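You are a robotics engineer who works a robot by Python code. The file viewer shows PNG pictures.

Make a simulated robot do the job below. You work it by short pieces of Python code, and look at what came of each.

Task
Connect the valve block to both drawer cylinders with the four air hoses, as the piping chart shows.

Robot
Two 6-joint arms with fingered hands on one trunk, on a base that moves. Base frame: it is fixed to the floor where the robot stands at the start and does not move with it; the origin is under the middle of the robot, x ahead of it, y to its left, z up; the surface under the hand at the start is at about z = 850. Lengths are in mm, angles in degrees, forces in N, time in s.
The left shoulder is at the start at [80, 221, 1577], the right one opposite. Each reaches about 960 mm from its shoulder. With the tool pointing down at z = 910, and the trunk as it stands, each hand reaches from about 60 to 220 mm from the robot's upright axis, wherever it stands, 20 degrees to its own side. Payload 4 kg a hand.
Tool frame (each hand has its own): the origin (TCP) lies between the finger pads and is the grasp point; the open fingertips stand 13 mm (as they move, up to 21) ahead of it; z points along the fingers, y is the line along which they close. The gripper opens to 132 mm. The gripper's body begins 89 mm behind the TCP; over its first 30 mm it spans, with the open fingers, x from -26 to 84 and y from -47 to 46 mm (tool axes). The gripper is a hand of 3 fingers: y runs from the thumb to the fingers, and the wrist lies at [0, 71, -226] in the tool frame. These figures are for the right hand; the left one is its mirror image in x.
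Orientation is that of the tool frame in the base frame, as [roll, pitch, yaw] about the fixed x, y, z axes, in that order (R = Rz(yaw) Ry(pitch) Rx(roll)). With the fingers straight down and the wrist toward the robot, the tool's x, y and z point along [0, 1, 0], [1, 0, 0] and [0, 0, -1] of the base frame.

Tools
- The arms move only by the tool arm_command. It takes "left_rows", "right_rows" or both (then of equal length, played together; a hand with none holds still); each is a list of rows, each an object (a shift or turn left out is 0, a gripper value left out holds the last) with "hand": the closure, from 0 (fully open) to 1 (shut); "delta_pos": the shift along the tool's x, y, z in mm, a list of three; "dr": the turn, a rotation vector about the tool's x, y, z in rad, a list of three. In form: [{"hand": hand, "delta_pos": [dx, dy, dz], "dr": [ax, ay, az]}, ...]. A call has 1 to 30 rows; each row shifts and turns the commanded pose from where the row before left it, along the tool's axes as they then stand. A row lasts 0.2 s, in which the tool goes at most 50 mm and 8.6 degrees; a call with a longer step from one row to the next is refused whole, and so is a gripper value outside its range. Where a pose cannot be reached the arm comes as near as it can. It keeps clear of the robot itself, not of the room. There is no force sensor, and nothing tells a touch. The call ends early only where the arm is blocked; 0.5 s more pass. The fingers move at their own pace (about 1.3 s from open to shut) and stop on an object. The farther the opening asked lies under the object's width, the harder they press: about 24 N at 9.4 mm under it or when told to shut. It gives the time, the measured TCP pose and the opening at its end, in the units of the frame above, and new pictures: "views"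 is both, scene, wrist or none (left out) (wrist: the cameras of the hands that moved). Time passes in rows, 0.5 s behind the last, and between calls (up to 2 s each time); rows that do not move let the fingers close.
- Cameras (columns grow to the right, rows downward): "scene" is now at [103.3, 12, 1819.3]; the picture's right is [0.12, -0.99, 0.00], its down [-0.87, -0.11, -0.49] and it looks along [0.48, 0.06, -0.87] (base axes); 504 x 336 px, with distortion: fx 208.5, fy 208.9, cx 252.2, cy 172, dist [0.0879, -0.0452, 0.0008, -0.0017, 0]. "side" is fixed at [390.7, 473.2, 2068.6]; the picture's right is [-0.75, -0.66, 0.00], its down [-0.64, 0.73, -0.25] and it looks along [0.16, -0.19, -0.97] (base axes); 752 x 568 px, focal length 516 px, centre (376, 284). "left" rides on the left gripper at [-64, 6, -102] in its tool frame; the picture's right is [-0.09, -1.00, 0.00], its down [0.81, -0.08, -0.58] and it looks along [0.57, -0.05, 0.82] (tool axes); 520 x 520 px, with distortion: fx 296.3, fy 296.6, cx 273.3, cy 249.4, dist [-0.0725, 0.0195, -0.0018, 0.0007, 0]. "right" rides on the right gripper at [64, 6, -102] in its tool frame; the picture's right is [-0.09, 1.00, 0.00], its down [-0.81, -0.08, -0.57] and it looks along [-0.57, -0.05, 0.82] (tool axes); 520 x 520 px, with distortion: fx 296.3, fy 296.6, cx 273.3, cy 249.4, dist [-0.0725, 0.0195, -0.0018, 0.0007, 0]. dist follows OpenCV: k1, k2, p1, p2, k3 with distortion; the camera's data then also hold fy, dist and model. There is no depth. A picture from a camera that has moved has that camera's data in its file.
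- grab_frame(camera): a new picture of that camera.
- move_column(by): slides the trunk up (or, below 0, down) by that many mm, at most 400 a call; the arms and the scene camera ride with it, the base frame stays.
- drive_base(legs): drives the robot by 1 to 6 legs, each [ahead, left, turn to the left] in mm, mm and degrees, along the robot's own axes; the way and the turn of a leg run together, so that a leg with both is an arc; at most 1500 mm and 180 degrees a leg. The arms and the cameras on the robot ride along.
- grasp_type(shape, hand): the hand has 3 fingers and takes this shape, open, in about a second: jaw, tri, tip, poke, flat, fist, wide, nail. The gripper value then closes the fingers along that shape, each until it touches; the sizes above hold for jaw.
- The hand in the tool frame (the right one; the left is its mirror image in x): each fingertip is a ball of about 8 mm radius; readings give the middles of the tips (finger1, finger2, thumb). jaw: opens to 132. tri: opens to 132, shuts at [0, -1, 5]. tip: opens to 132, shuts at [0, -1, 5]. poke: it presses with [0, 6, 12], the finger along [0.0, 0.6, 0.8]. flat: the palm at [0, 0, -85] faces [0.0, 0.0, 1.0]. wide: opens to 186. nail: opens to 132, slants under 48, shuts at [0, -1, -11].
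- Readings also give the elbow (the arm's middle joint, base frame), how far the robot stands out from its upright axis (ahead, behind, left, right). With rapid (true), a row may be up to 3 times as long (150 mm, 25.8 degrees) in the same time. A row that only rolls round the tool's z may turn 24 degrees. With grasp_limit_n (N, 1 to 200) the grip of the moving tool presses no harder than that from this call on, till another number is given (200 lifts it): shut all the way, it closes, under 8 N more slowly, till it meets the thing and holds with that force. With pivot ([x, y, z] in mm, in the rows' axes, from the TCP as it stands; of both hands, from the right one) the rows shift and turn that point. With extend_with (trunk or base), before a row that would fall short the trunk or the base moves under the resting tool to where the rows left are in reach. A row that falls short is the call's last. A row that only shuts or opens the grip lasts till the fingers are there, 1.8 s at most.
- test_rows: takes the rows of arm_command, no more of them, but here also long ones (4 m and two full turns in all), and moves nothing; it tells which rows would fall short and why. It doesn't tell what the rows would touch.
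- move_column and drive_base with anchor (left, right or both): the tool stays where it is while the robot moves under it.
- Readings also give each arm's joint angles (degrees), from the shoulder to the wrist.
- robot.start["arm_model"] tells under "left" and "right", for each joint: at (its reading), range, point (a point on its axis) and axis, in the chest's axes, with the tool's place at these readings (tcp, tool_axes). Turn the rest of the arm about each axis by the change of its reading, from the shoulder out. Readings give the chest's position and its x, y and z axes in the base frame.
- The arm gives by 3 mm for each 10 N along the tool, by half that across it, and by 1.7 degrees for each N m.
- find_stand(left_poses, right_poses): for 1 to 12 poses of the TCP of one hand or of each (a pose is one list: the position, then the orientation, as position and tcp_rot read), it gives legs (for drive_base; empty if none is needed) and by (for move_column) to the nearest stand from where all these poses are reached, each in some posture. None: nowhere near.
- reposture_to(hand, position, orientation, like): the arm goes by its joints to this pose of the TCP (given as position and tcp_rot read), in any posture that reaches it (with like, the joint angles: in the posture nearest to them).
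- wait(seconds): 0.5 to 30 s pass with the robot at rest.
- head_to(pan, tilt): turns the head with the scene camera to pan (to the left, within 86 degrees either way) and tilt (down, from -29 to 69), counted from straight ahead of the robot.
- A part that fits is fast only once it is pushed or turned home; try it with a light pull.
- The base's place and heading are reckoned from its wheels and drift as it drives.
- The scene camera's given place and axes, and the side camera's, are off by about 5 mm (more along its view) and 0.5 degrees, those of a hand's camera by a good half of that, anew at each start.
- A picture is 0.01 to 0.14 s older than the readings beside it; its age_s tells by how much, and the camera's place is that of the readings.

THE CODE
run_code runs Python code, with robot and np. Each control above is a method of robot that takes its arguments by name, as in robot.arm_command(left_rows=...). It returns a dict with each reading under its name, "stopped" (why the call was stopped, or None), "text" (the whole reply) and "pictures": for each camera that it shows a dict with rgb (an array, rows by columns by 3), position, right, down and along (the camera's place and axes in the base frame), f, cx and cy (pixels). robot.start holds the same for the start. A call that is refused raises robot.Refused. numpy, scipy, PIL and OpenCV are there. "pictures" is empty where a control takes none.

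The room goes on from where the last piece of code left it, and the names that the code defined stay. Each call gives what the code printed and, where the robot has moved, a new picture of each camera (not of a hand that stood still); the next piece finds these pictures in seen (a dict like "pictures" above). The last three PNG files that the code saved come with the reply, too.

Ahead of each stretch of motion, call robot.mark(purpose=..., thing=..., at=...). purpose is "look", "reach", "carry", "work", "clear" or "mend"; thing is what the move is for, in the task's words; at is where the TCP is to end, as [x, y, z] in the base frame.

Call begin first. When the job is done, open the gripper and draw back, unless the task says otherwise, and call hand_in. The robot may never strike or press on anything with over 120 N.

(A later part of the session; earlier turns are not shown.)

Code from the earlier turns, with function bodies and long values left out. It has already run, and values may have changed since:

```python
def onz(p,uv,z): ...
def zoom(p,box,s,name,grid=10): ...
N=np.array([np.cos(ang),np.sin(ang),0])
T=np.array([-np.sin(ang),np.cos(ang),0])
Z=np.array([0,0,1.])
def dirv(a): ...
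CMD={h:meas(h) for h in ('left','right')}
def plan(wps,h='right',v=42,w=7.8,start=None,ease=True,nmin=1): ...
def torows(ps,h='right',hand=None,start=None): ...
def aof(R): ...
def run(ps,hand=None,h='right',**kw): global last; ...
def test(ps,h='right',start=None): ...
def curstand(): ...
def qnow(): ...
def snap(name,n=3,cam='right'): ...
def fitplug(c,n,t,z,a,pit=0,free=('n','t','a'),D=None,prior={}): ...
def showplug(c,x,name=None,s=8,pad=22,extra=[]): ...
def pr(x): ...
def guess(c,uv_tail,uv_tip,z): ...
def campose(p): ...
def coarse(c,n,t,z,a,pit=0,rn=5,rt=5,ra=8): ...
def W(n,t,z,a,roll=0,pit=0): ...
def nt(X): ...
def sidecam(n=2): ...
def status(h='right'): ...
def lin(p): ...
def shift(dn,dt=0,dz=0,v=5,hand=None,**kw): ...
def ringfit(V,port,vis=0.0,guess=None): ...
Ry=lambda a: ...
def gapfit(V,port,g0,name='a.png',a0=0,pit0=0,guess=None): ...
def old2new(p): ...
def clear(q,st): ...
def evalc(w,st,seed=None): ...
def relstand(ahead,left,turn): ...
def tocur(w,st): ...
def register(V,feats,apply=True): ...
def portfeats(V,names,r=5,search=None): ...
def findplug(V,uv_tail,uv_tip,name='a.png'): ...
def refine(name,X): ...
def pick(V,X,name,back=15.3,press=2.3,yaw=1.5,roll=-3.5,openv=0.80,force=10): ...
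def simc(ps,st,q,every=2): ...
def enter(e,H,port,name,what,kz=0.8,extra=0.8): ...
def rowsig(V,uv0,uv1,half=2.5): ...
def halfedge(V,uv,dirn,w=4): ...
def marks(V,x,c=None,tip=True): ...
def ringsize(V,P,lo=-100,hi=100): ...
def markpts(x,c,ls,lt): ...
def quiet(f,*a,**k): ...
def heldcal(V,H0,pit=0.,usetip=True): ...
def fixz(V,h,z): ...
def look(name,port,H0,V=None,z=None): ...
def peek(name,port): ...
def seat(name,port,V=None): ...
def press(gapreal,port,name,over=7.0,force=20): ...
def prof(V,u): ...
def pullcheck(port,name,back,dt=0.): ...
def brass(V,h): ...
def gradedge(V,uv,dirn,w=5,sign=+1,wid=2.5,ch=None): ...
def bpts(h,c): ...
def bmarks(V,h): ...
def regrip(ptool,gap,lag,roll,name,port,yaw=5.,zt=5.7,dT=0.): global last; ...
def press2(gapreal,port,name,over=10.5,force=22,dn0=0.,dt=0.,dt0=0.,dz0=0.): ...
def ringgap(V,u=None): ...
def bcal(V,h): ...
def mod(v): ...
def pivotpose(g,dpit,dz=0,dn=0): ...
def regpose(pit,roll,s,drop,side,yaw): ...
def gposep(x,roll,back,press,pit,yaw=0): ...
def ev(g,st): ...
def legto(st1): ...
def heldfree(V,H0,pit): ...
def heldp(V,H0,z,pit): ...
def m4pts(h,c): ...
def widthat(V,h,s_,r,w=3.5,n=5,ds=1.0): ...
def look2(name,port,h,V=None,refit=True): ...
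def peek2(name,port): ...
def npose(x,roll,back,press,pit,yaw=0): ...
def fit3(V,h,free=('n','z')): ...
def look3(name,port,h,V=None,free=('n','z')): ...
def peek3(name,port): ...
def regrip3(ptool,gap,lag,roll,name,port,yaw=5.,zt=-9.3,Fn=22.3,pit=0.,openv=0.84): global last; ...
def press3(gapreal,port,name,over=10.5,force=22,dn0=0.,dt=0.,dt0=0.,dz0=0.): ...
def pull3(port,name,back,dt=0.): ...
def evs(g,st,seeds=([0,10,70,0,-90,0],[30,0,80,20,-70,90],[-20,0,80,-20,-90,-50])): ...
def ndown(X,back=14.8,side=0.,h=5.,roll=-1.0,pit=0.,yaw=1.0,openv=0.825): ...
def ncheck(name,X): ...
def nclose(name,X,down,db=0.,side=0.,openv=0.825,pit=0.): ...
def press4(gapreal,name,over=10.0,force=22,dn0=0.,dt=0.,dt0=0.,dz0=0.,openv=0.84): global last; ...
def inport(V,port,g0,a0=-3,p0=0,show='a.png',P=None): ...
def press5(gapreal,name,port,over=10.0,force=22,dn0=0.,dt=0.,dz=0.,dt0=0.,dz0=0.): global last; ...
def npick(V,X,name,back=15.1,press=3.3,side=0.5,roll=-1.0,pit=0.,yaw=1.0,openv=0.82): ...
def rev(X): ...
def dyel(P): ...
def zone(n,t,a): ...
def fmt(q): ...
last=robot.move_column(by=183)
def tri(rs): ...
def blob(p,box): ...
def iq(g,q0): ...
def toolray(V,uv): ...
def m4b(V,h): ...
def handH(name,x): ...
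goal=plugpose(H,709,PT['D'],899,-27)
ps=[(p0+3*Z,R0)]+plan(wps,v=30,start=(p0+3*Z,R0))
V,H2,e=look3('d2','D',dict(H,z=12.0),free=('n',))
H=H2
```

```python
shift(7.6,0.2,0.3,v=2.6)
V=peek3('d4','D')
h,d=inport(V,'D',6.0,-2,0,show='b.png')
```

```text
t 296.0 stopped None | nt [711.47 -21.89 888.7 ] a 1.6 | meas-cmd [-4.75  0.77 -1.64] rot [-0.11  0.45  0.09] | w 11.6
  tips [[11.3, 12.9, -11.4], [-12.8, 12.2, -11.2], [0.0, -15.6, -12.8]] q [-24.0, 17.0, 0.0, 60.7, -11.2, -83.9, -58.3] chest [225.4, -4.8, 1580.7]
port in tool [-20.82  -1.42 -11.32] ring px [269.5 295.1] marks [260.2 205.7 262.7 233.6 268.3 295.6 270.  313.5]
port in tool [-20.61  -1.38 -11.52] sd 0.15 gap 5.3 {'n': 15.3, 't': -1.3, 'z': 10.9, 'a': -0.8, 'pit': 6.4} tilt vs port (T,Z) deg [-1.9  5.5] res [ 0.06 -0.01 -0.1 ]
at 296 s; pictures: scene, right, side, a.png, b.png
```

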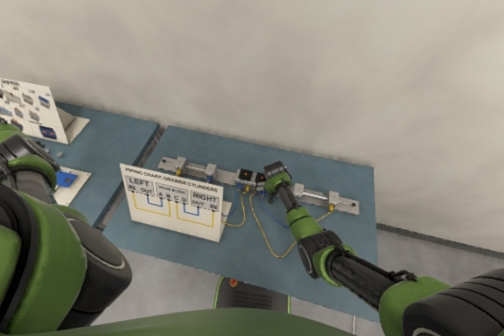

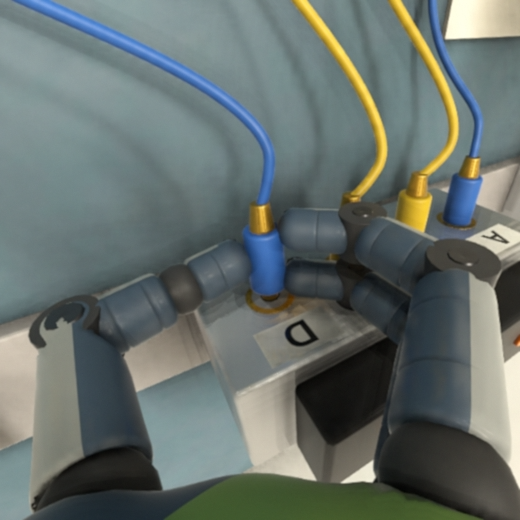

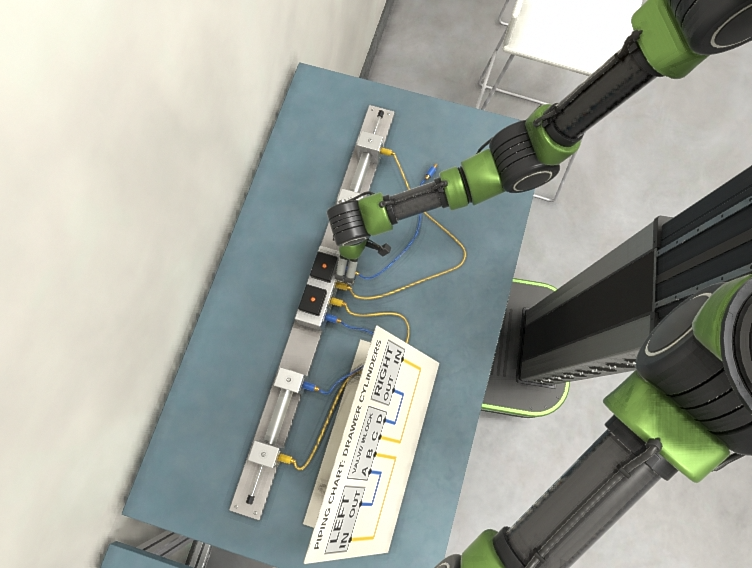

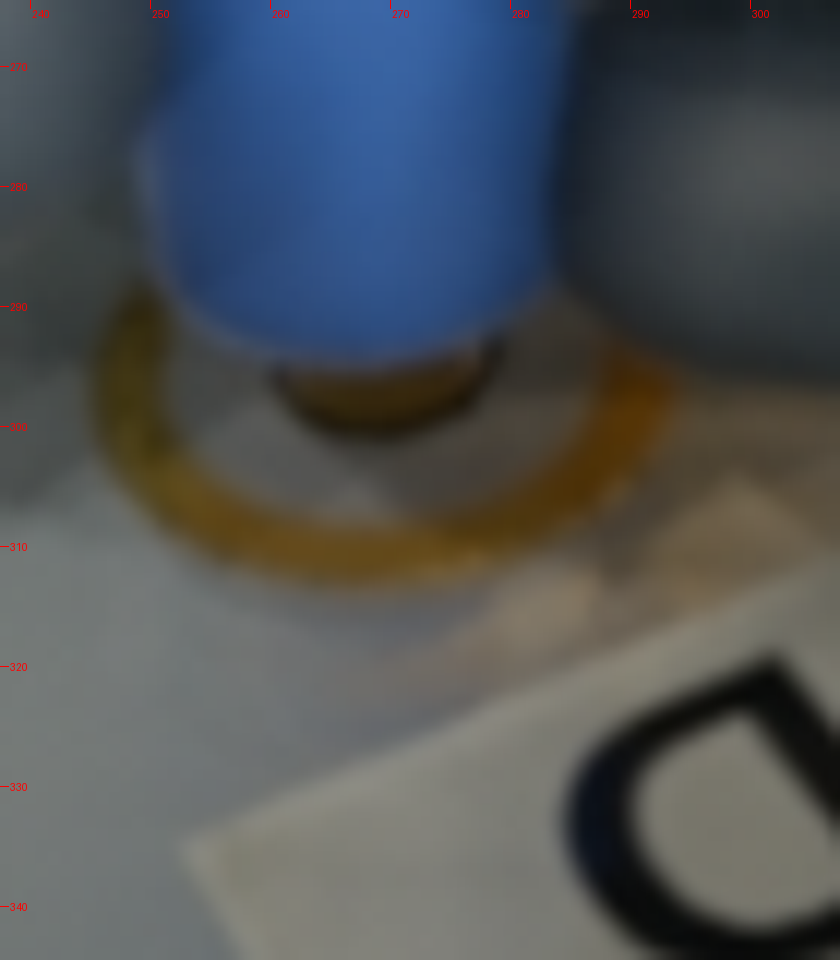

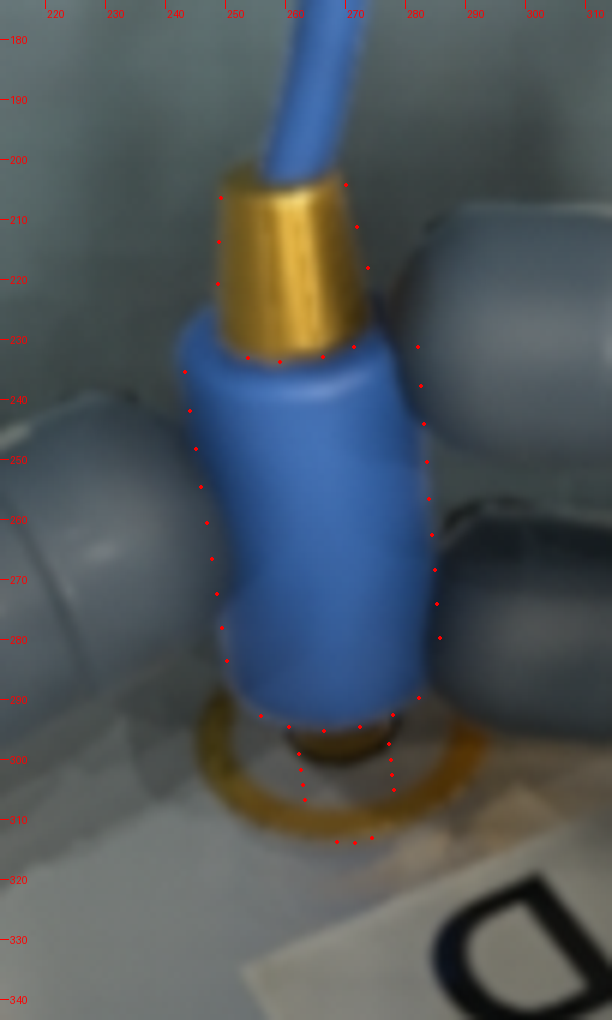

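```python
robot.mark(purpose='work',thing='press the blue hose plug home in port D',at=[float(v) for v in CMD['right'][0]-6*N])
V,pt=regrip3((-20.9,-1.4,-11.0),6.0,4.5,-27,'d5','D',yaw=4.5,zt=-10,Fn=22)
h,d=inport(V,'D',6.0,-4.5,0,show='b.png')
```

```text
clear (np.float64(147.8983034908401), array([-24.56,  15.36,  63.8 , -12.57, -83.99, -59.81]))
t 297.7 stopped None | nt [703.22 -22.95 890.9 ] a 3.7 | meas-cmd [-1.31  0.17 -0.33] rot [0.04 0.07 0.4 ] | w 21.3
  tips [[11.7, 18.7, -11.7], [-11.3, 18.4, -10.6], [0.7, -19.3, -12.6]] q [-24.9, 14.6, 0.0, 64.4, -12.3, -83.8, -59.1] chest [228.2, -4.3, 1580.6]
port in tool [-28.97  -3.25  -9.66] sd 0.03 ring px [267.36 305.9 ]
port in tool [-28.97  -3.25  -9.66] sd 0.03 gap 5.7 {'n': 23.3, 't': -2.9, 'z': 9.2, 'a': -3.7, 'pit': 4.7} tilt vs port (T,Z) deg [-1.7  4.3] res [ 0.28 -0.23 -0.28]
at 298 s; pictures: scene, right, side, a.png, b.png
```

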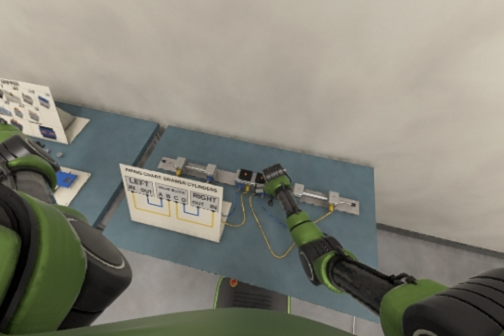

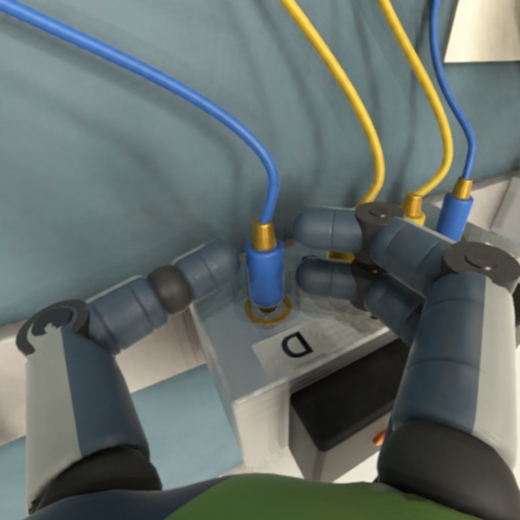

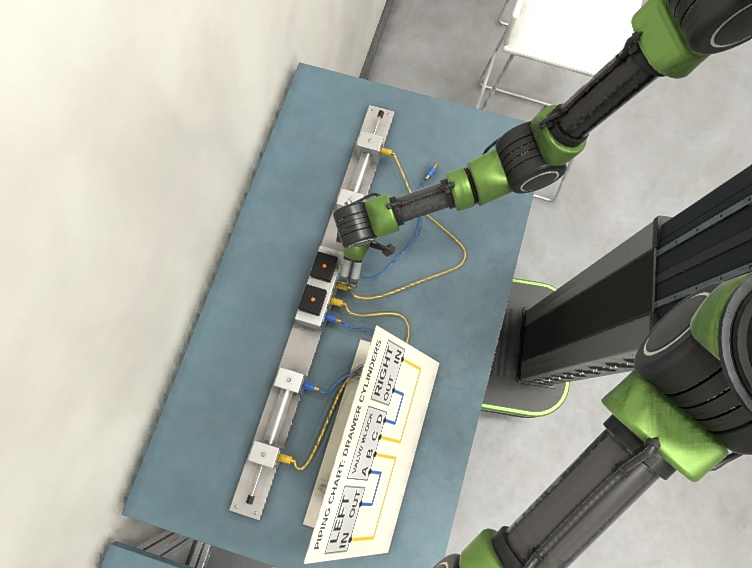

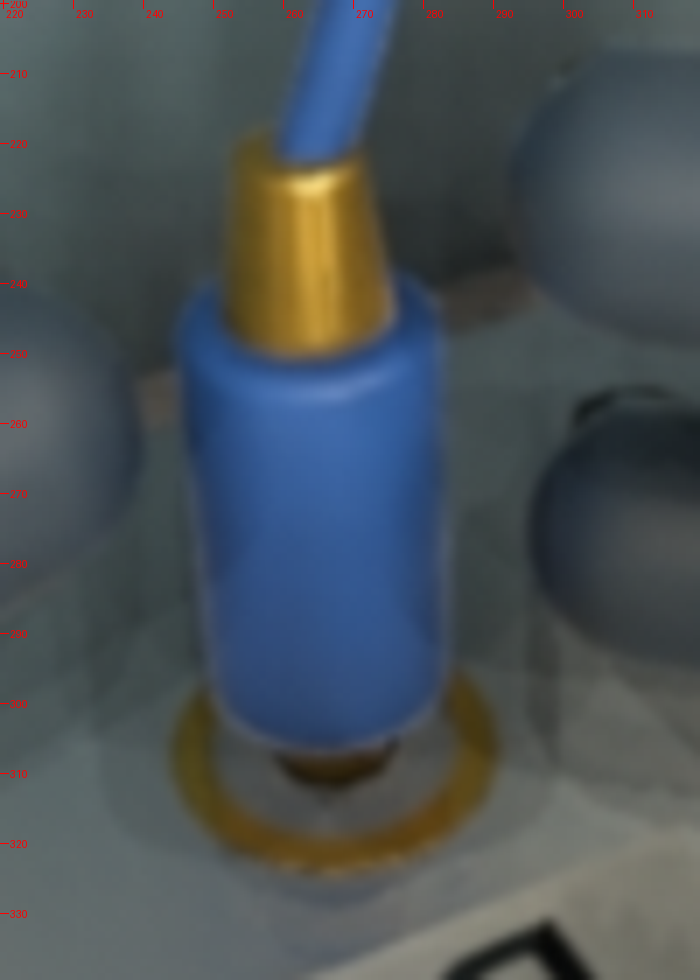

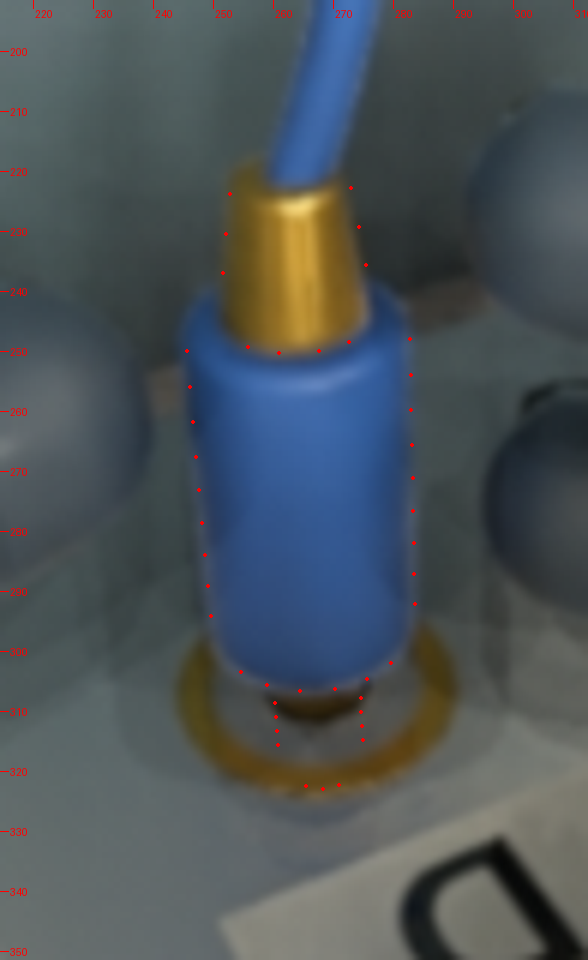

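```python
def press6(gapreal,name,over=10.0,force=22,dn0=0.,dt=0.,dz=0.,dz1=0.,dt0=0.,dz0=0.):
    global last
    p,R=CMD['right']; p=p+dn0*N+dt0*T+dz0*Z; tot=gapreal+over; n=int(np.ceil(tot/3.0)); pre=1 if max(abs(dn0),abs(dt0),abs(dz0))>0.9 else 0
    P=[(p+(tot*N+dt*T+(dz-dz1)*Z)*(i+1)/n+dz1*Z,R) for i in range(n)]
    rows=torows([(p,R)]*(2+pre)+P,'right',None)
    for r in rows[pre:]: r['hand']=1.0
    last=robot.arm_command(right_rows=rows,grasp_limit_n=force); CMD['right']=P[-1]; status()
    V=snap(name,4); zoom(V,(220,200,320,340),7,'a.png'); zoom(V,(235,270,300,325),12,'b.png',5); return V
V=press6(5.7,'d6',over=10,dn0=0.6,dt=0.5,dz=2.3,dz1=1.0,dz0=-0.3)
tp,tR=campose(V); P,sd_=ringsize(V,ringfit(V,'D'),-80,80); print('port in tool',tR.T@(P-tp),sd_)
```

```text
t 300.3 stopped None | nt [711.73 -23.9  890.9 ] a 3.9 | meas-cmd [-9.09 -1.28 -2.33] rot [-0.07  0.6   0.45] | w 9.3
  tips [[11.3, 10.6, -12.0], [-12.1, 12.4, -10.4], [0.2, -11.9, -13.3]] q [-24.0, 16.6, 0.0, 61.3, -12.1, -83.0, -60.3] chest [224.1, -5.6, 1581.2]
port in tool [-20.13  -1.35 -10.92] 0.04111324238785534
at 300 s; pictures: scene, right, side, a.png, b.png
```

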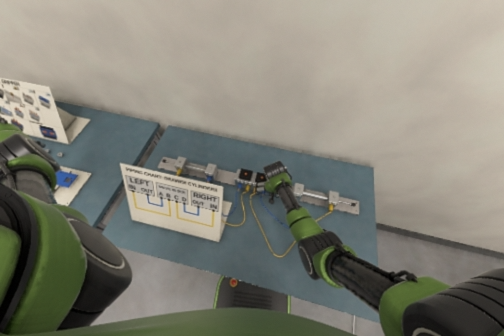

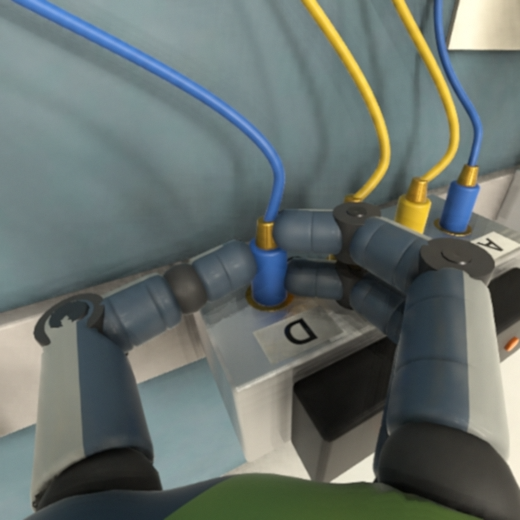

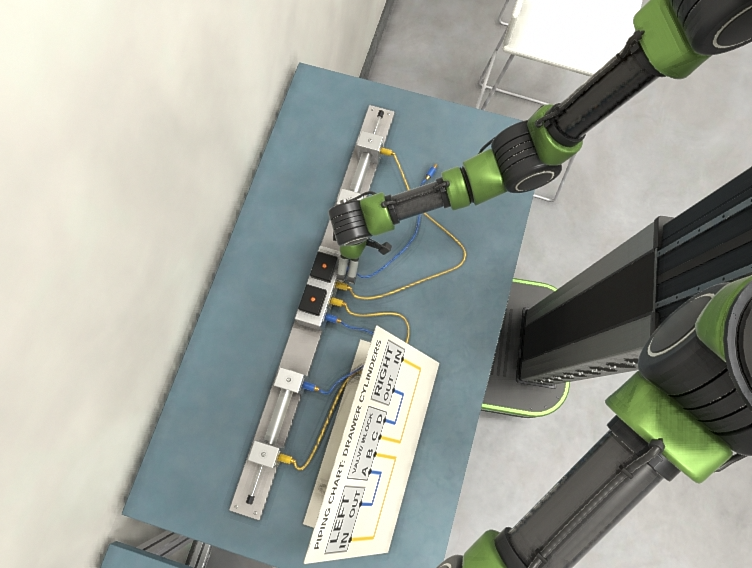

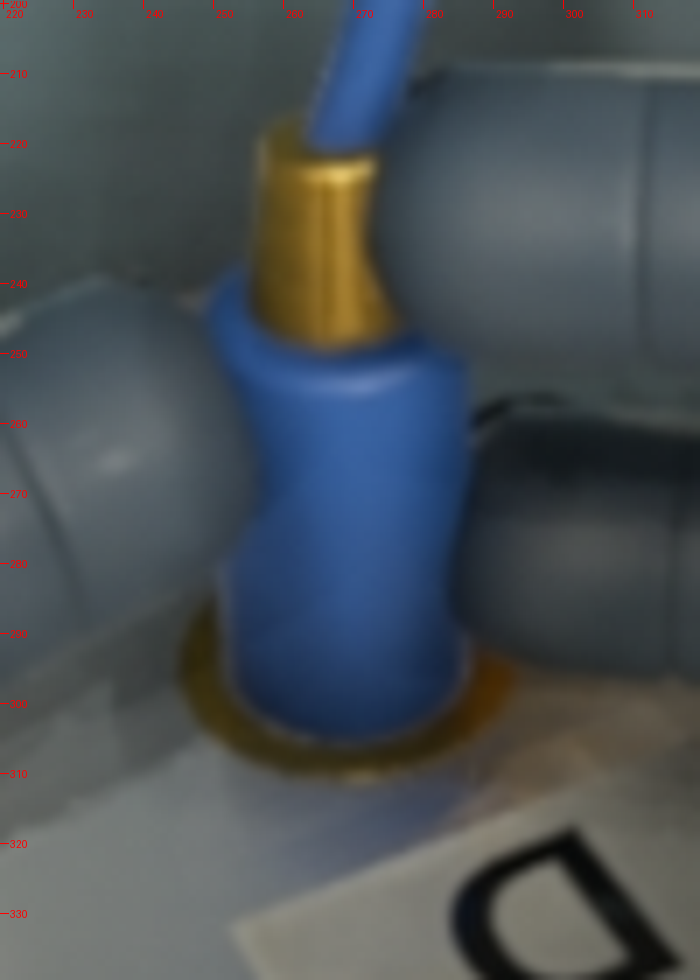

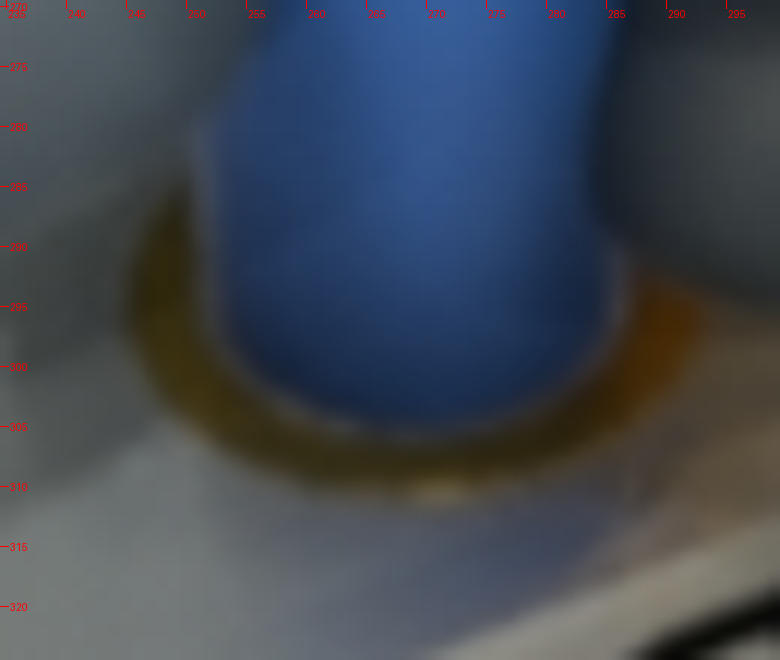

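```python
def pull4(port,name,back,dt=0.,dz=0.):
    p,R=CMD['right']; robot.mark(purpose='work',thing='light pull on the plug in port '+port,at=[float(v) for v in p-back*N])
    n=int(np.ceil(back/4.5)); run([(p-(back*N+dt*T+dz*Z)*(i+1)/n,R) for i in range(n)],grasp_limit_n=10); V=snap(name,4)
    zoom(V,(220,200,320,340),7,'a.png'); zoom(V,(235,270,300,325),12,'b.png',5); return V
V=pull4('D','d7',12.0,0.8,1.8)
tp,tR=campose(V); P,sd_=ringsize(V,ringfit(V,'D'),-80,80); print('port in tool',tR.T@(P-tp),sd_)
```

```text
t 301.4 stopped None | nt [710.14 -24.69 890.2 ] a 3.7 | meas-cmd [ 1.31 -1.27 -1.23] rot [-0.26  0.16  0.44] | w 9.1
  tips [[12.3, 11.1, -11.2], [-11.9, 13.0, -10.7], [0.6, -12.7, -13.2]] q [-24.3, 15.3, 0.0, 63.5, -12.1, -83.4, -59.9] chest [228.8, -3.8, 1579.6]
port in tool [-21.17  -1.75 -10.31] 0.036730769862831324
at 301 s; pictures: scene, side, a.png, b.png
```

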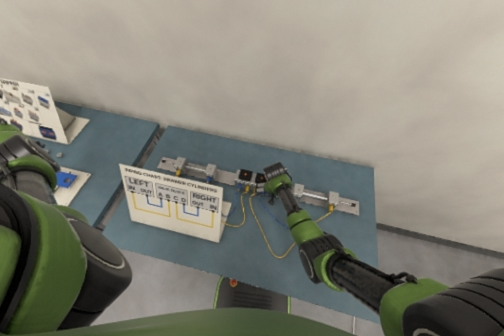

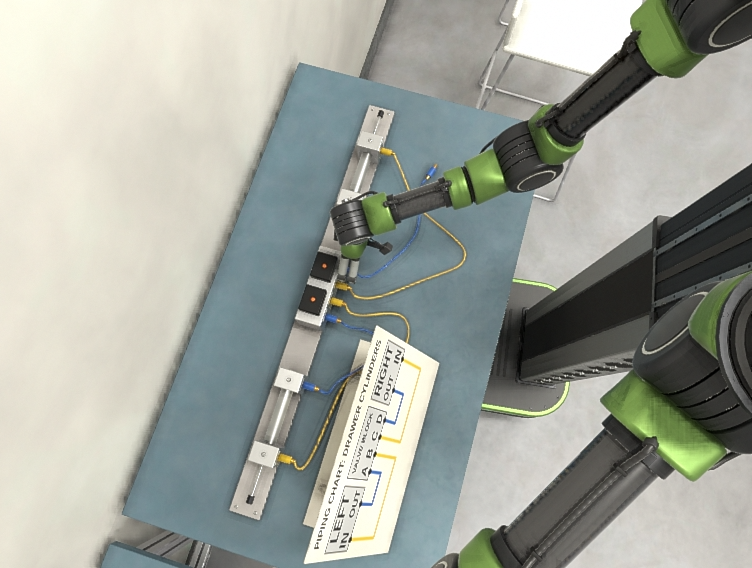

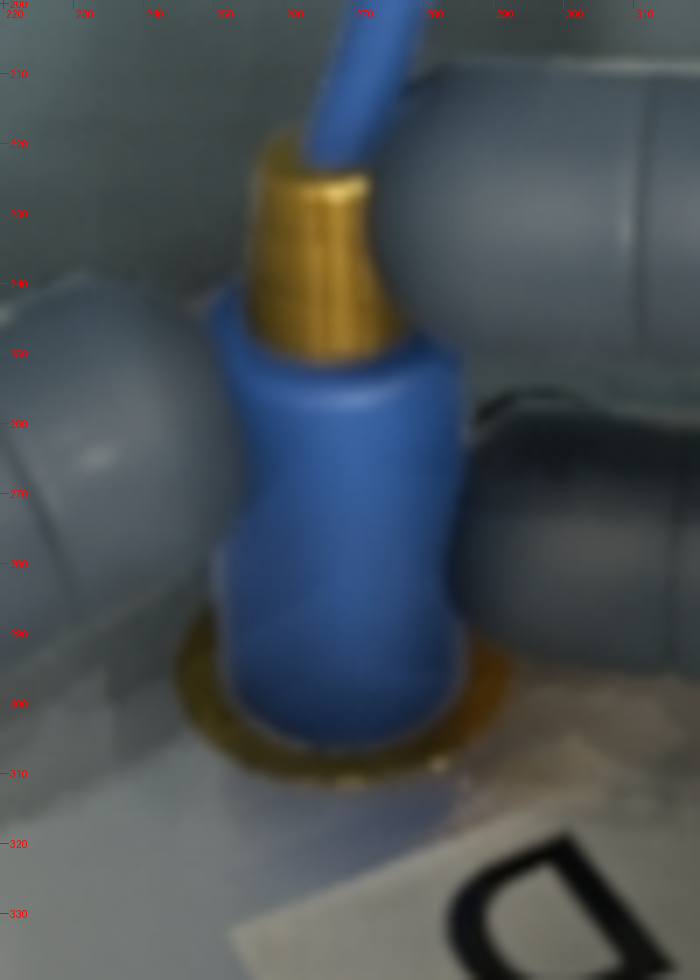

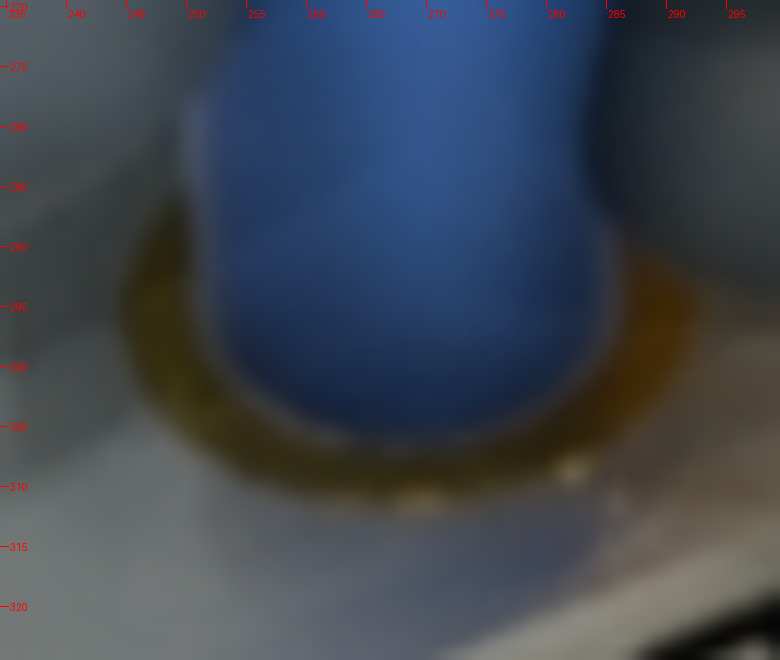

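```python
S=sidecam(4); zoom(S,(375,135,465,235),9,'b.png')
XB=fitplug(S,*coarse(S,*guess(S,(425,180),(437,163),857.5),rn=3,rt=3,ra=6)); pr(XB); showplug(S,XB,'a.png',14,14)
for uv in [(397,160),(403,172),(412,188),(422,203),(432,215)]: print(uv,nt(onz(S,uv,853)))
```

```text
{'n': 589.65, 't': -365.47, 'z': 857.5, 'a': -105.69, 'pit': 0.0, 'rs': 7.4, 'ls': 26.2, 'rt': 3.25, 'lt': 13.7, 'ra': 5.0, 'rb': 3.7, 'la': 10.0, 'rms': 0.2}
(397, 160) [ 685.81 -362.62  853.  ]
(403, 172) [ 661.52 -334.47  853.  ]
(412, 188) [ 627.16 -298.22  853.  ]
(422, 203) [ 591.68 -265.92  853.  ]
(432, 215) [ 558.86 -241.9   853.  ]
at 301 s; pictures: b.png, a.png
```

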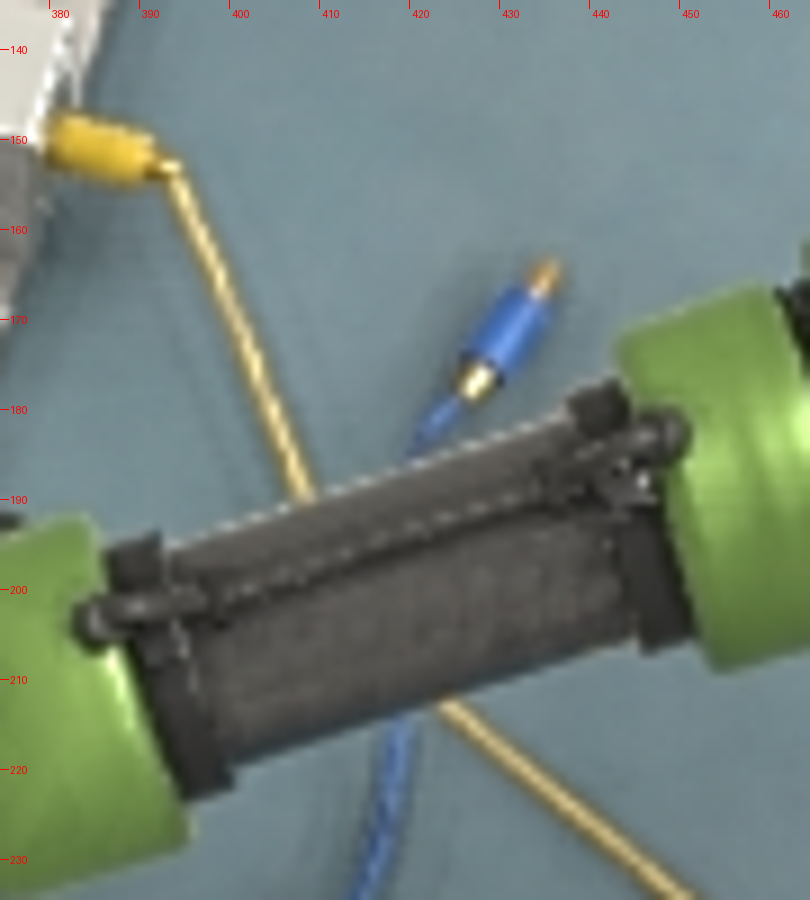

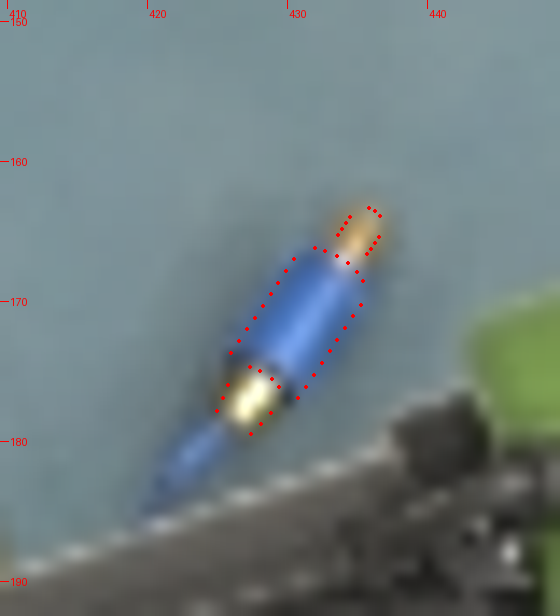

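```python
XB0=dict(XB,n=XB['n']+3,t=XB['t']+2)
p,R=CMD['right']; p1=p+1.0*N; up=(p1-32*R[:,2]-8*N,R)
hov=npose(XB0,-7,15,-22,0,1.0); print(nt(hov[0]))
wps=[up,W(660,-110,925,-25,-24),W(622,-230,918,-65,-18),W(600,-325,898,-97,-12),hov]
ps=[(p1,R)]*2+plan(wps,v=38,start=(p1,R))
for p_,R_ in ps: print(nt(p_),'%.1f'%aof(R_))
g=npose(XB0,-1,15,3,0,1.0)
pd=plan([g],start=hov,v=9,w=3)
test(ps+pd); q=simc(ps+pd,curstand(),qnow(),every=2)
```

```text
[ 598.8  -349.58  871.38]
[709.82 -23.42 891.43] 4.0
[709.82 -23.42 891.43] 4.0
[706.32 -29.84 907.88] 4.0
[696.22 -47.61 921.49] -0.2
[685.48 -65.12 923.43] -7.5
[674.35 -83.37 924.53] -14.8
[ 663.78 -102.38  924.97] -22.1
[ 654.55 -122.32  924.88] -29.5
[ 646.59 -143.62  924.22] -36.8
[ 639.58 -165.85  923.07] -44.1
[ 633.21 -188.5   921.53] -51.4
[ 627.16 -211.08  919.71] -58.7
[ 621.14 -233.08  917.71] -66.0
[ 615.15 -254.99  915.26] -73.3
[ 609.54 -276.98  911.82] -80.6
[ 604.64 -298.67  906.93] -87.8
[ 600.79 -319.69  900.14] -95.1
[ 598.9  -339.8   884.33] -101.6
[ 598.8  -349.58  871.38] -104.7
every row is in reach
right fingertips at the last pose, as now bent (base frame): [[697.0, -47.0, 855.0], [704.0, -70.0, 854.0], [676.0, -63.0, 857.0]]
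0 [710. -23. 891.] [-24.  16.  63. -13. -84. -60.] err 0.0 clear 151
2 [706. -30. 908.] [-24.  14.  69. -13. -87. -61.] err 0.0 clear 156
4 [685. -65. 923.] [-22.   7.  80. -12. -96. -53.] err 0.0 clear 175
6 [ 664. -102.  925.] [ -20.    2.   87.  -10. -101.  -41.] err 0.0 clear 197
8 [ 647. -144.  924.] [ -17.   -3.   92.   -8. -106.  -30.] err 0.0 clear 221
10 [ 633. -189.  922.] [ -12.   -6.   96.   -6. -109.  -20.] err 0.0 clear 245
12 [ 621. -233.  918.] [  -6.   -9.   97.   -4. -111.  -11.] err 0.0 clear 272
14 [ 610. -277.  912.] [   2.  -10.   97.   -1. -113.   -4.] err 0.0 clear 305
16 [ 601. -320.  900.] [  10.   -9.   95.    1. -113.    3.] err 0.0 clear 343
18 [ 599. -350.  871.] [  16.   -5.   85.    3. -113.    7.] err 0.0 clear 379
20 [ 598. -349.  858.] [  16.   -2.   80.    4. -113.    6.] err 0.0 clear 382
22 [ 598. -349.  844.] [  17.    1.   74.    4. -113.    6.] err 0.1 clear 386
min clear 151
at 301 s; pictures: scene, side
```

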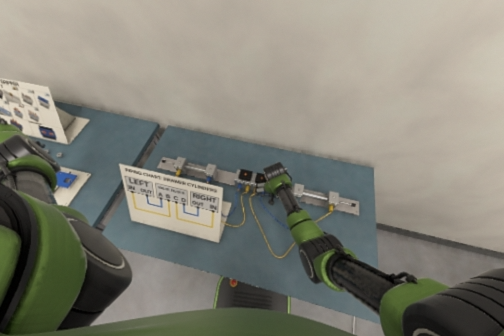

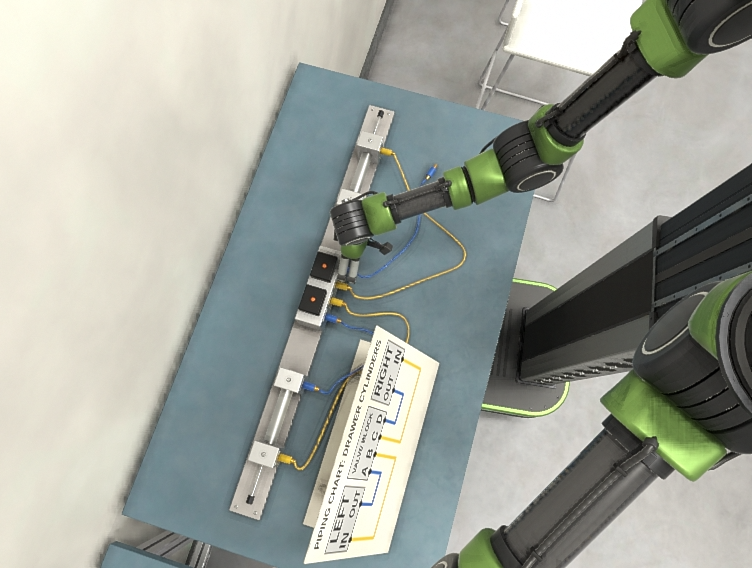

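```python
robot.mark(purpose='clear',thing='blue hose plug in port D',at=[float(v) for v in ps[2][0]])
run(ps[:3],hand=0.82)
V=snap('d8',3); zoom(V,(215,190,325,320),8,'b.png')
robot.mark(purpose='reach',thing='second plug of the blue hose, for RIGHT OUT',at=[float(v) for v in g[0]])
run(ps[3:],hand=0.82)
V,XB=refine('b2b',XB0)
```

```text
t 302.7 stopped None | nt [706.81 -30.31 907.3 ] a 3.7 | meas-cmd [ 0.49 -0.47 -0.58] rot [-0.26  0.16  0.44] | w 23.9
  tips [[11.9, 20.0, -11.1], [-12.0, 19.8, -11.1], [0.0, -21.1, -11.3]] q [-23.8, 13.3, 0.0, 69.1, -12.0, -86.8, -61.1] chest [228.0, -4.4, 1582.0]
t 306.4 stopped None | nt [ 596.82 -349.16  870.9 ] a -104.8 | meas-cmd [-1.97  0.42 -0.48] rot [0.5  0.18 0.15] | w 23.9
  tips [[11.9, 20.0, -11.1], [-12.0, 19.8, -11.1], [0.0, -21.1, -11.3]] q [16.4, -5.2, 0.0, 84.5, 3.9, -112.6, 6.3] chest [227.8, -5.5, 1580.3]
{'n': 592.92, 't': -361.59, 'z': 857.5, 'a': -106.05, 'pit': 0.0, 'rs': 7.4, 'ls': 26.2, 'rt': 3.25, 'lt': 13.7, 'ra': 5.0, 'rb': 3.7, 'la': 10.0, 'rms': 0.3}
in tool (array([-13.37,  -1.37,  12.9 ]), array([-1.  , -0.02, -0.01])) tcp [ 596.23 -348.68  870.54]
z by size 856.4
at 306 s; pictures: scene, right, side, b.png, a.png
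```

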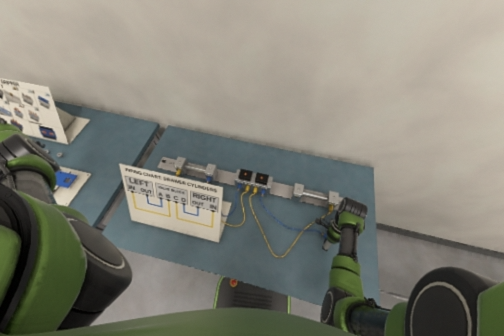

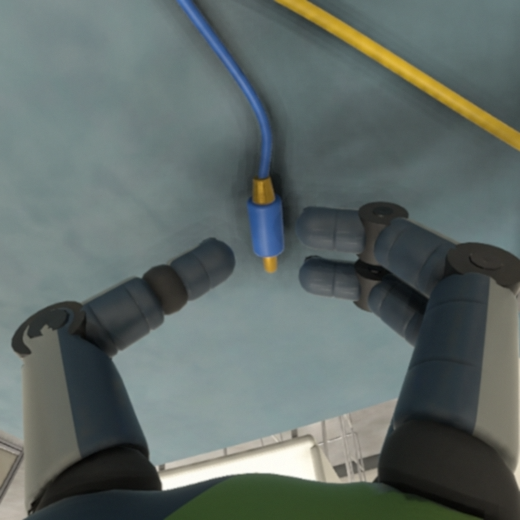

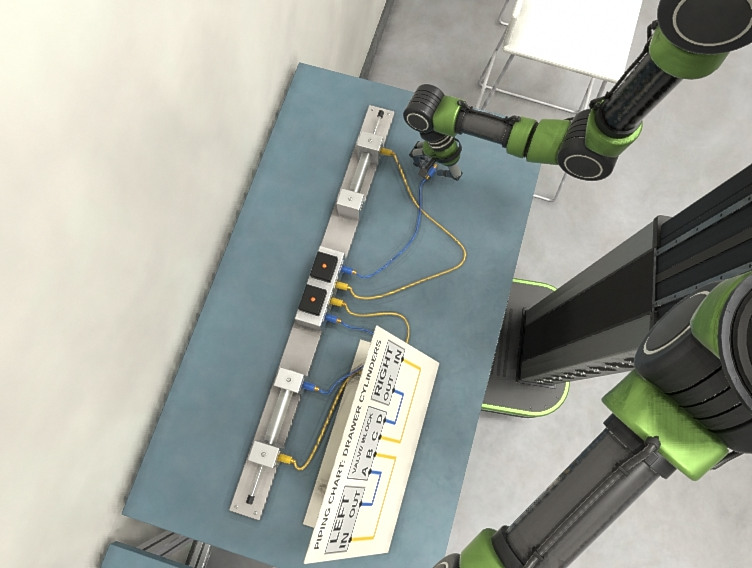

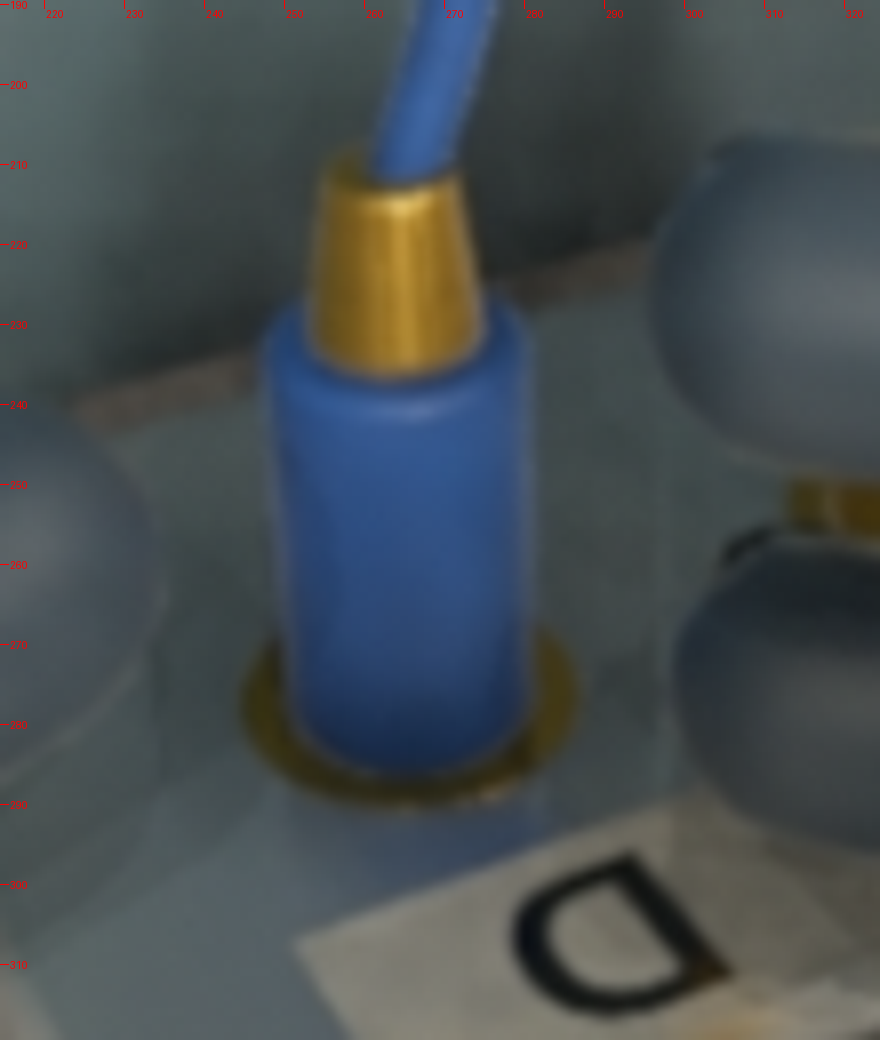

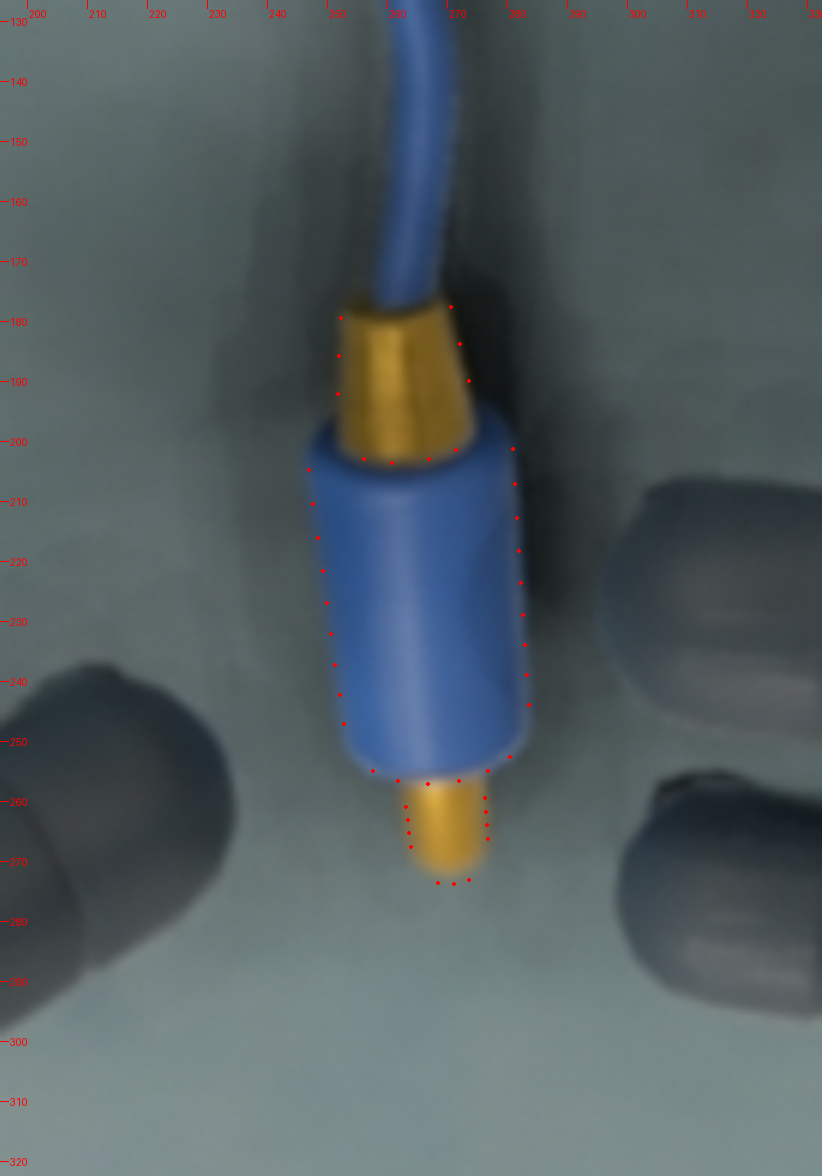

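```python
CMD['right']=campose(V); o=0.3*dirv(XB['a']+90)
def gb(roll,h,back=16.0,X=None):
    g=npose(X or XB,roll,back,-h,0,1.0); return (g[0]+o,g[1])
ps=[gb(-5.5,17),gb(-3.6,10),gb(-2.0,4)]
test(ps+[gb(-1.2,-3)])
run(ps,hand=0.82)
V,x2=ncheck('b2b2',XB)
```

```text
every row is in reach
right fingertips at the last pose, as now bent (base frame): [[709.0, -42.0, 856.0], [713.0, -66.0, 856.0], [671.0, -61.0, 856.0]]
t 307.5 stopped None | nt [ 599.24 -346.88  852.4 ] a -105.0 | meas-cmd [ 0.46 -0.28  0.66] rot [-0.   -0.1  -0.04] | w 23.9
  tips [[11.9, 20.0, -11.1], [-12.0, 19.8, -11.1], [0.0, -21.1, -11.3]] q [16.2, -0.9, 0.0, 76.1, 4.2, -112.8, 6.5] chest [227.8, -5.6, 1580.3]
tcp [ 599.41 -346.54  852.38] F in tool (array([-15.68,  -1.47,  -5.17]), array([-1.  , -0.02, -0.  ])) | by size z 856.3 [-16.66  -1.6   -3.93]
at 307 s; pictures: scene, right, side, a.png
```

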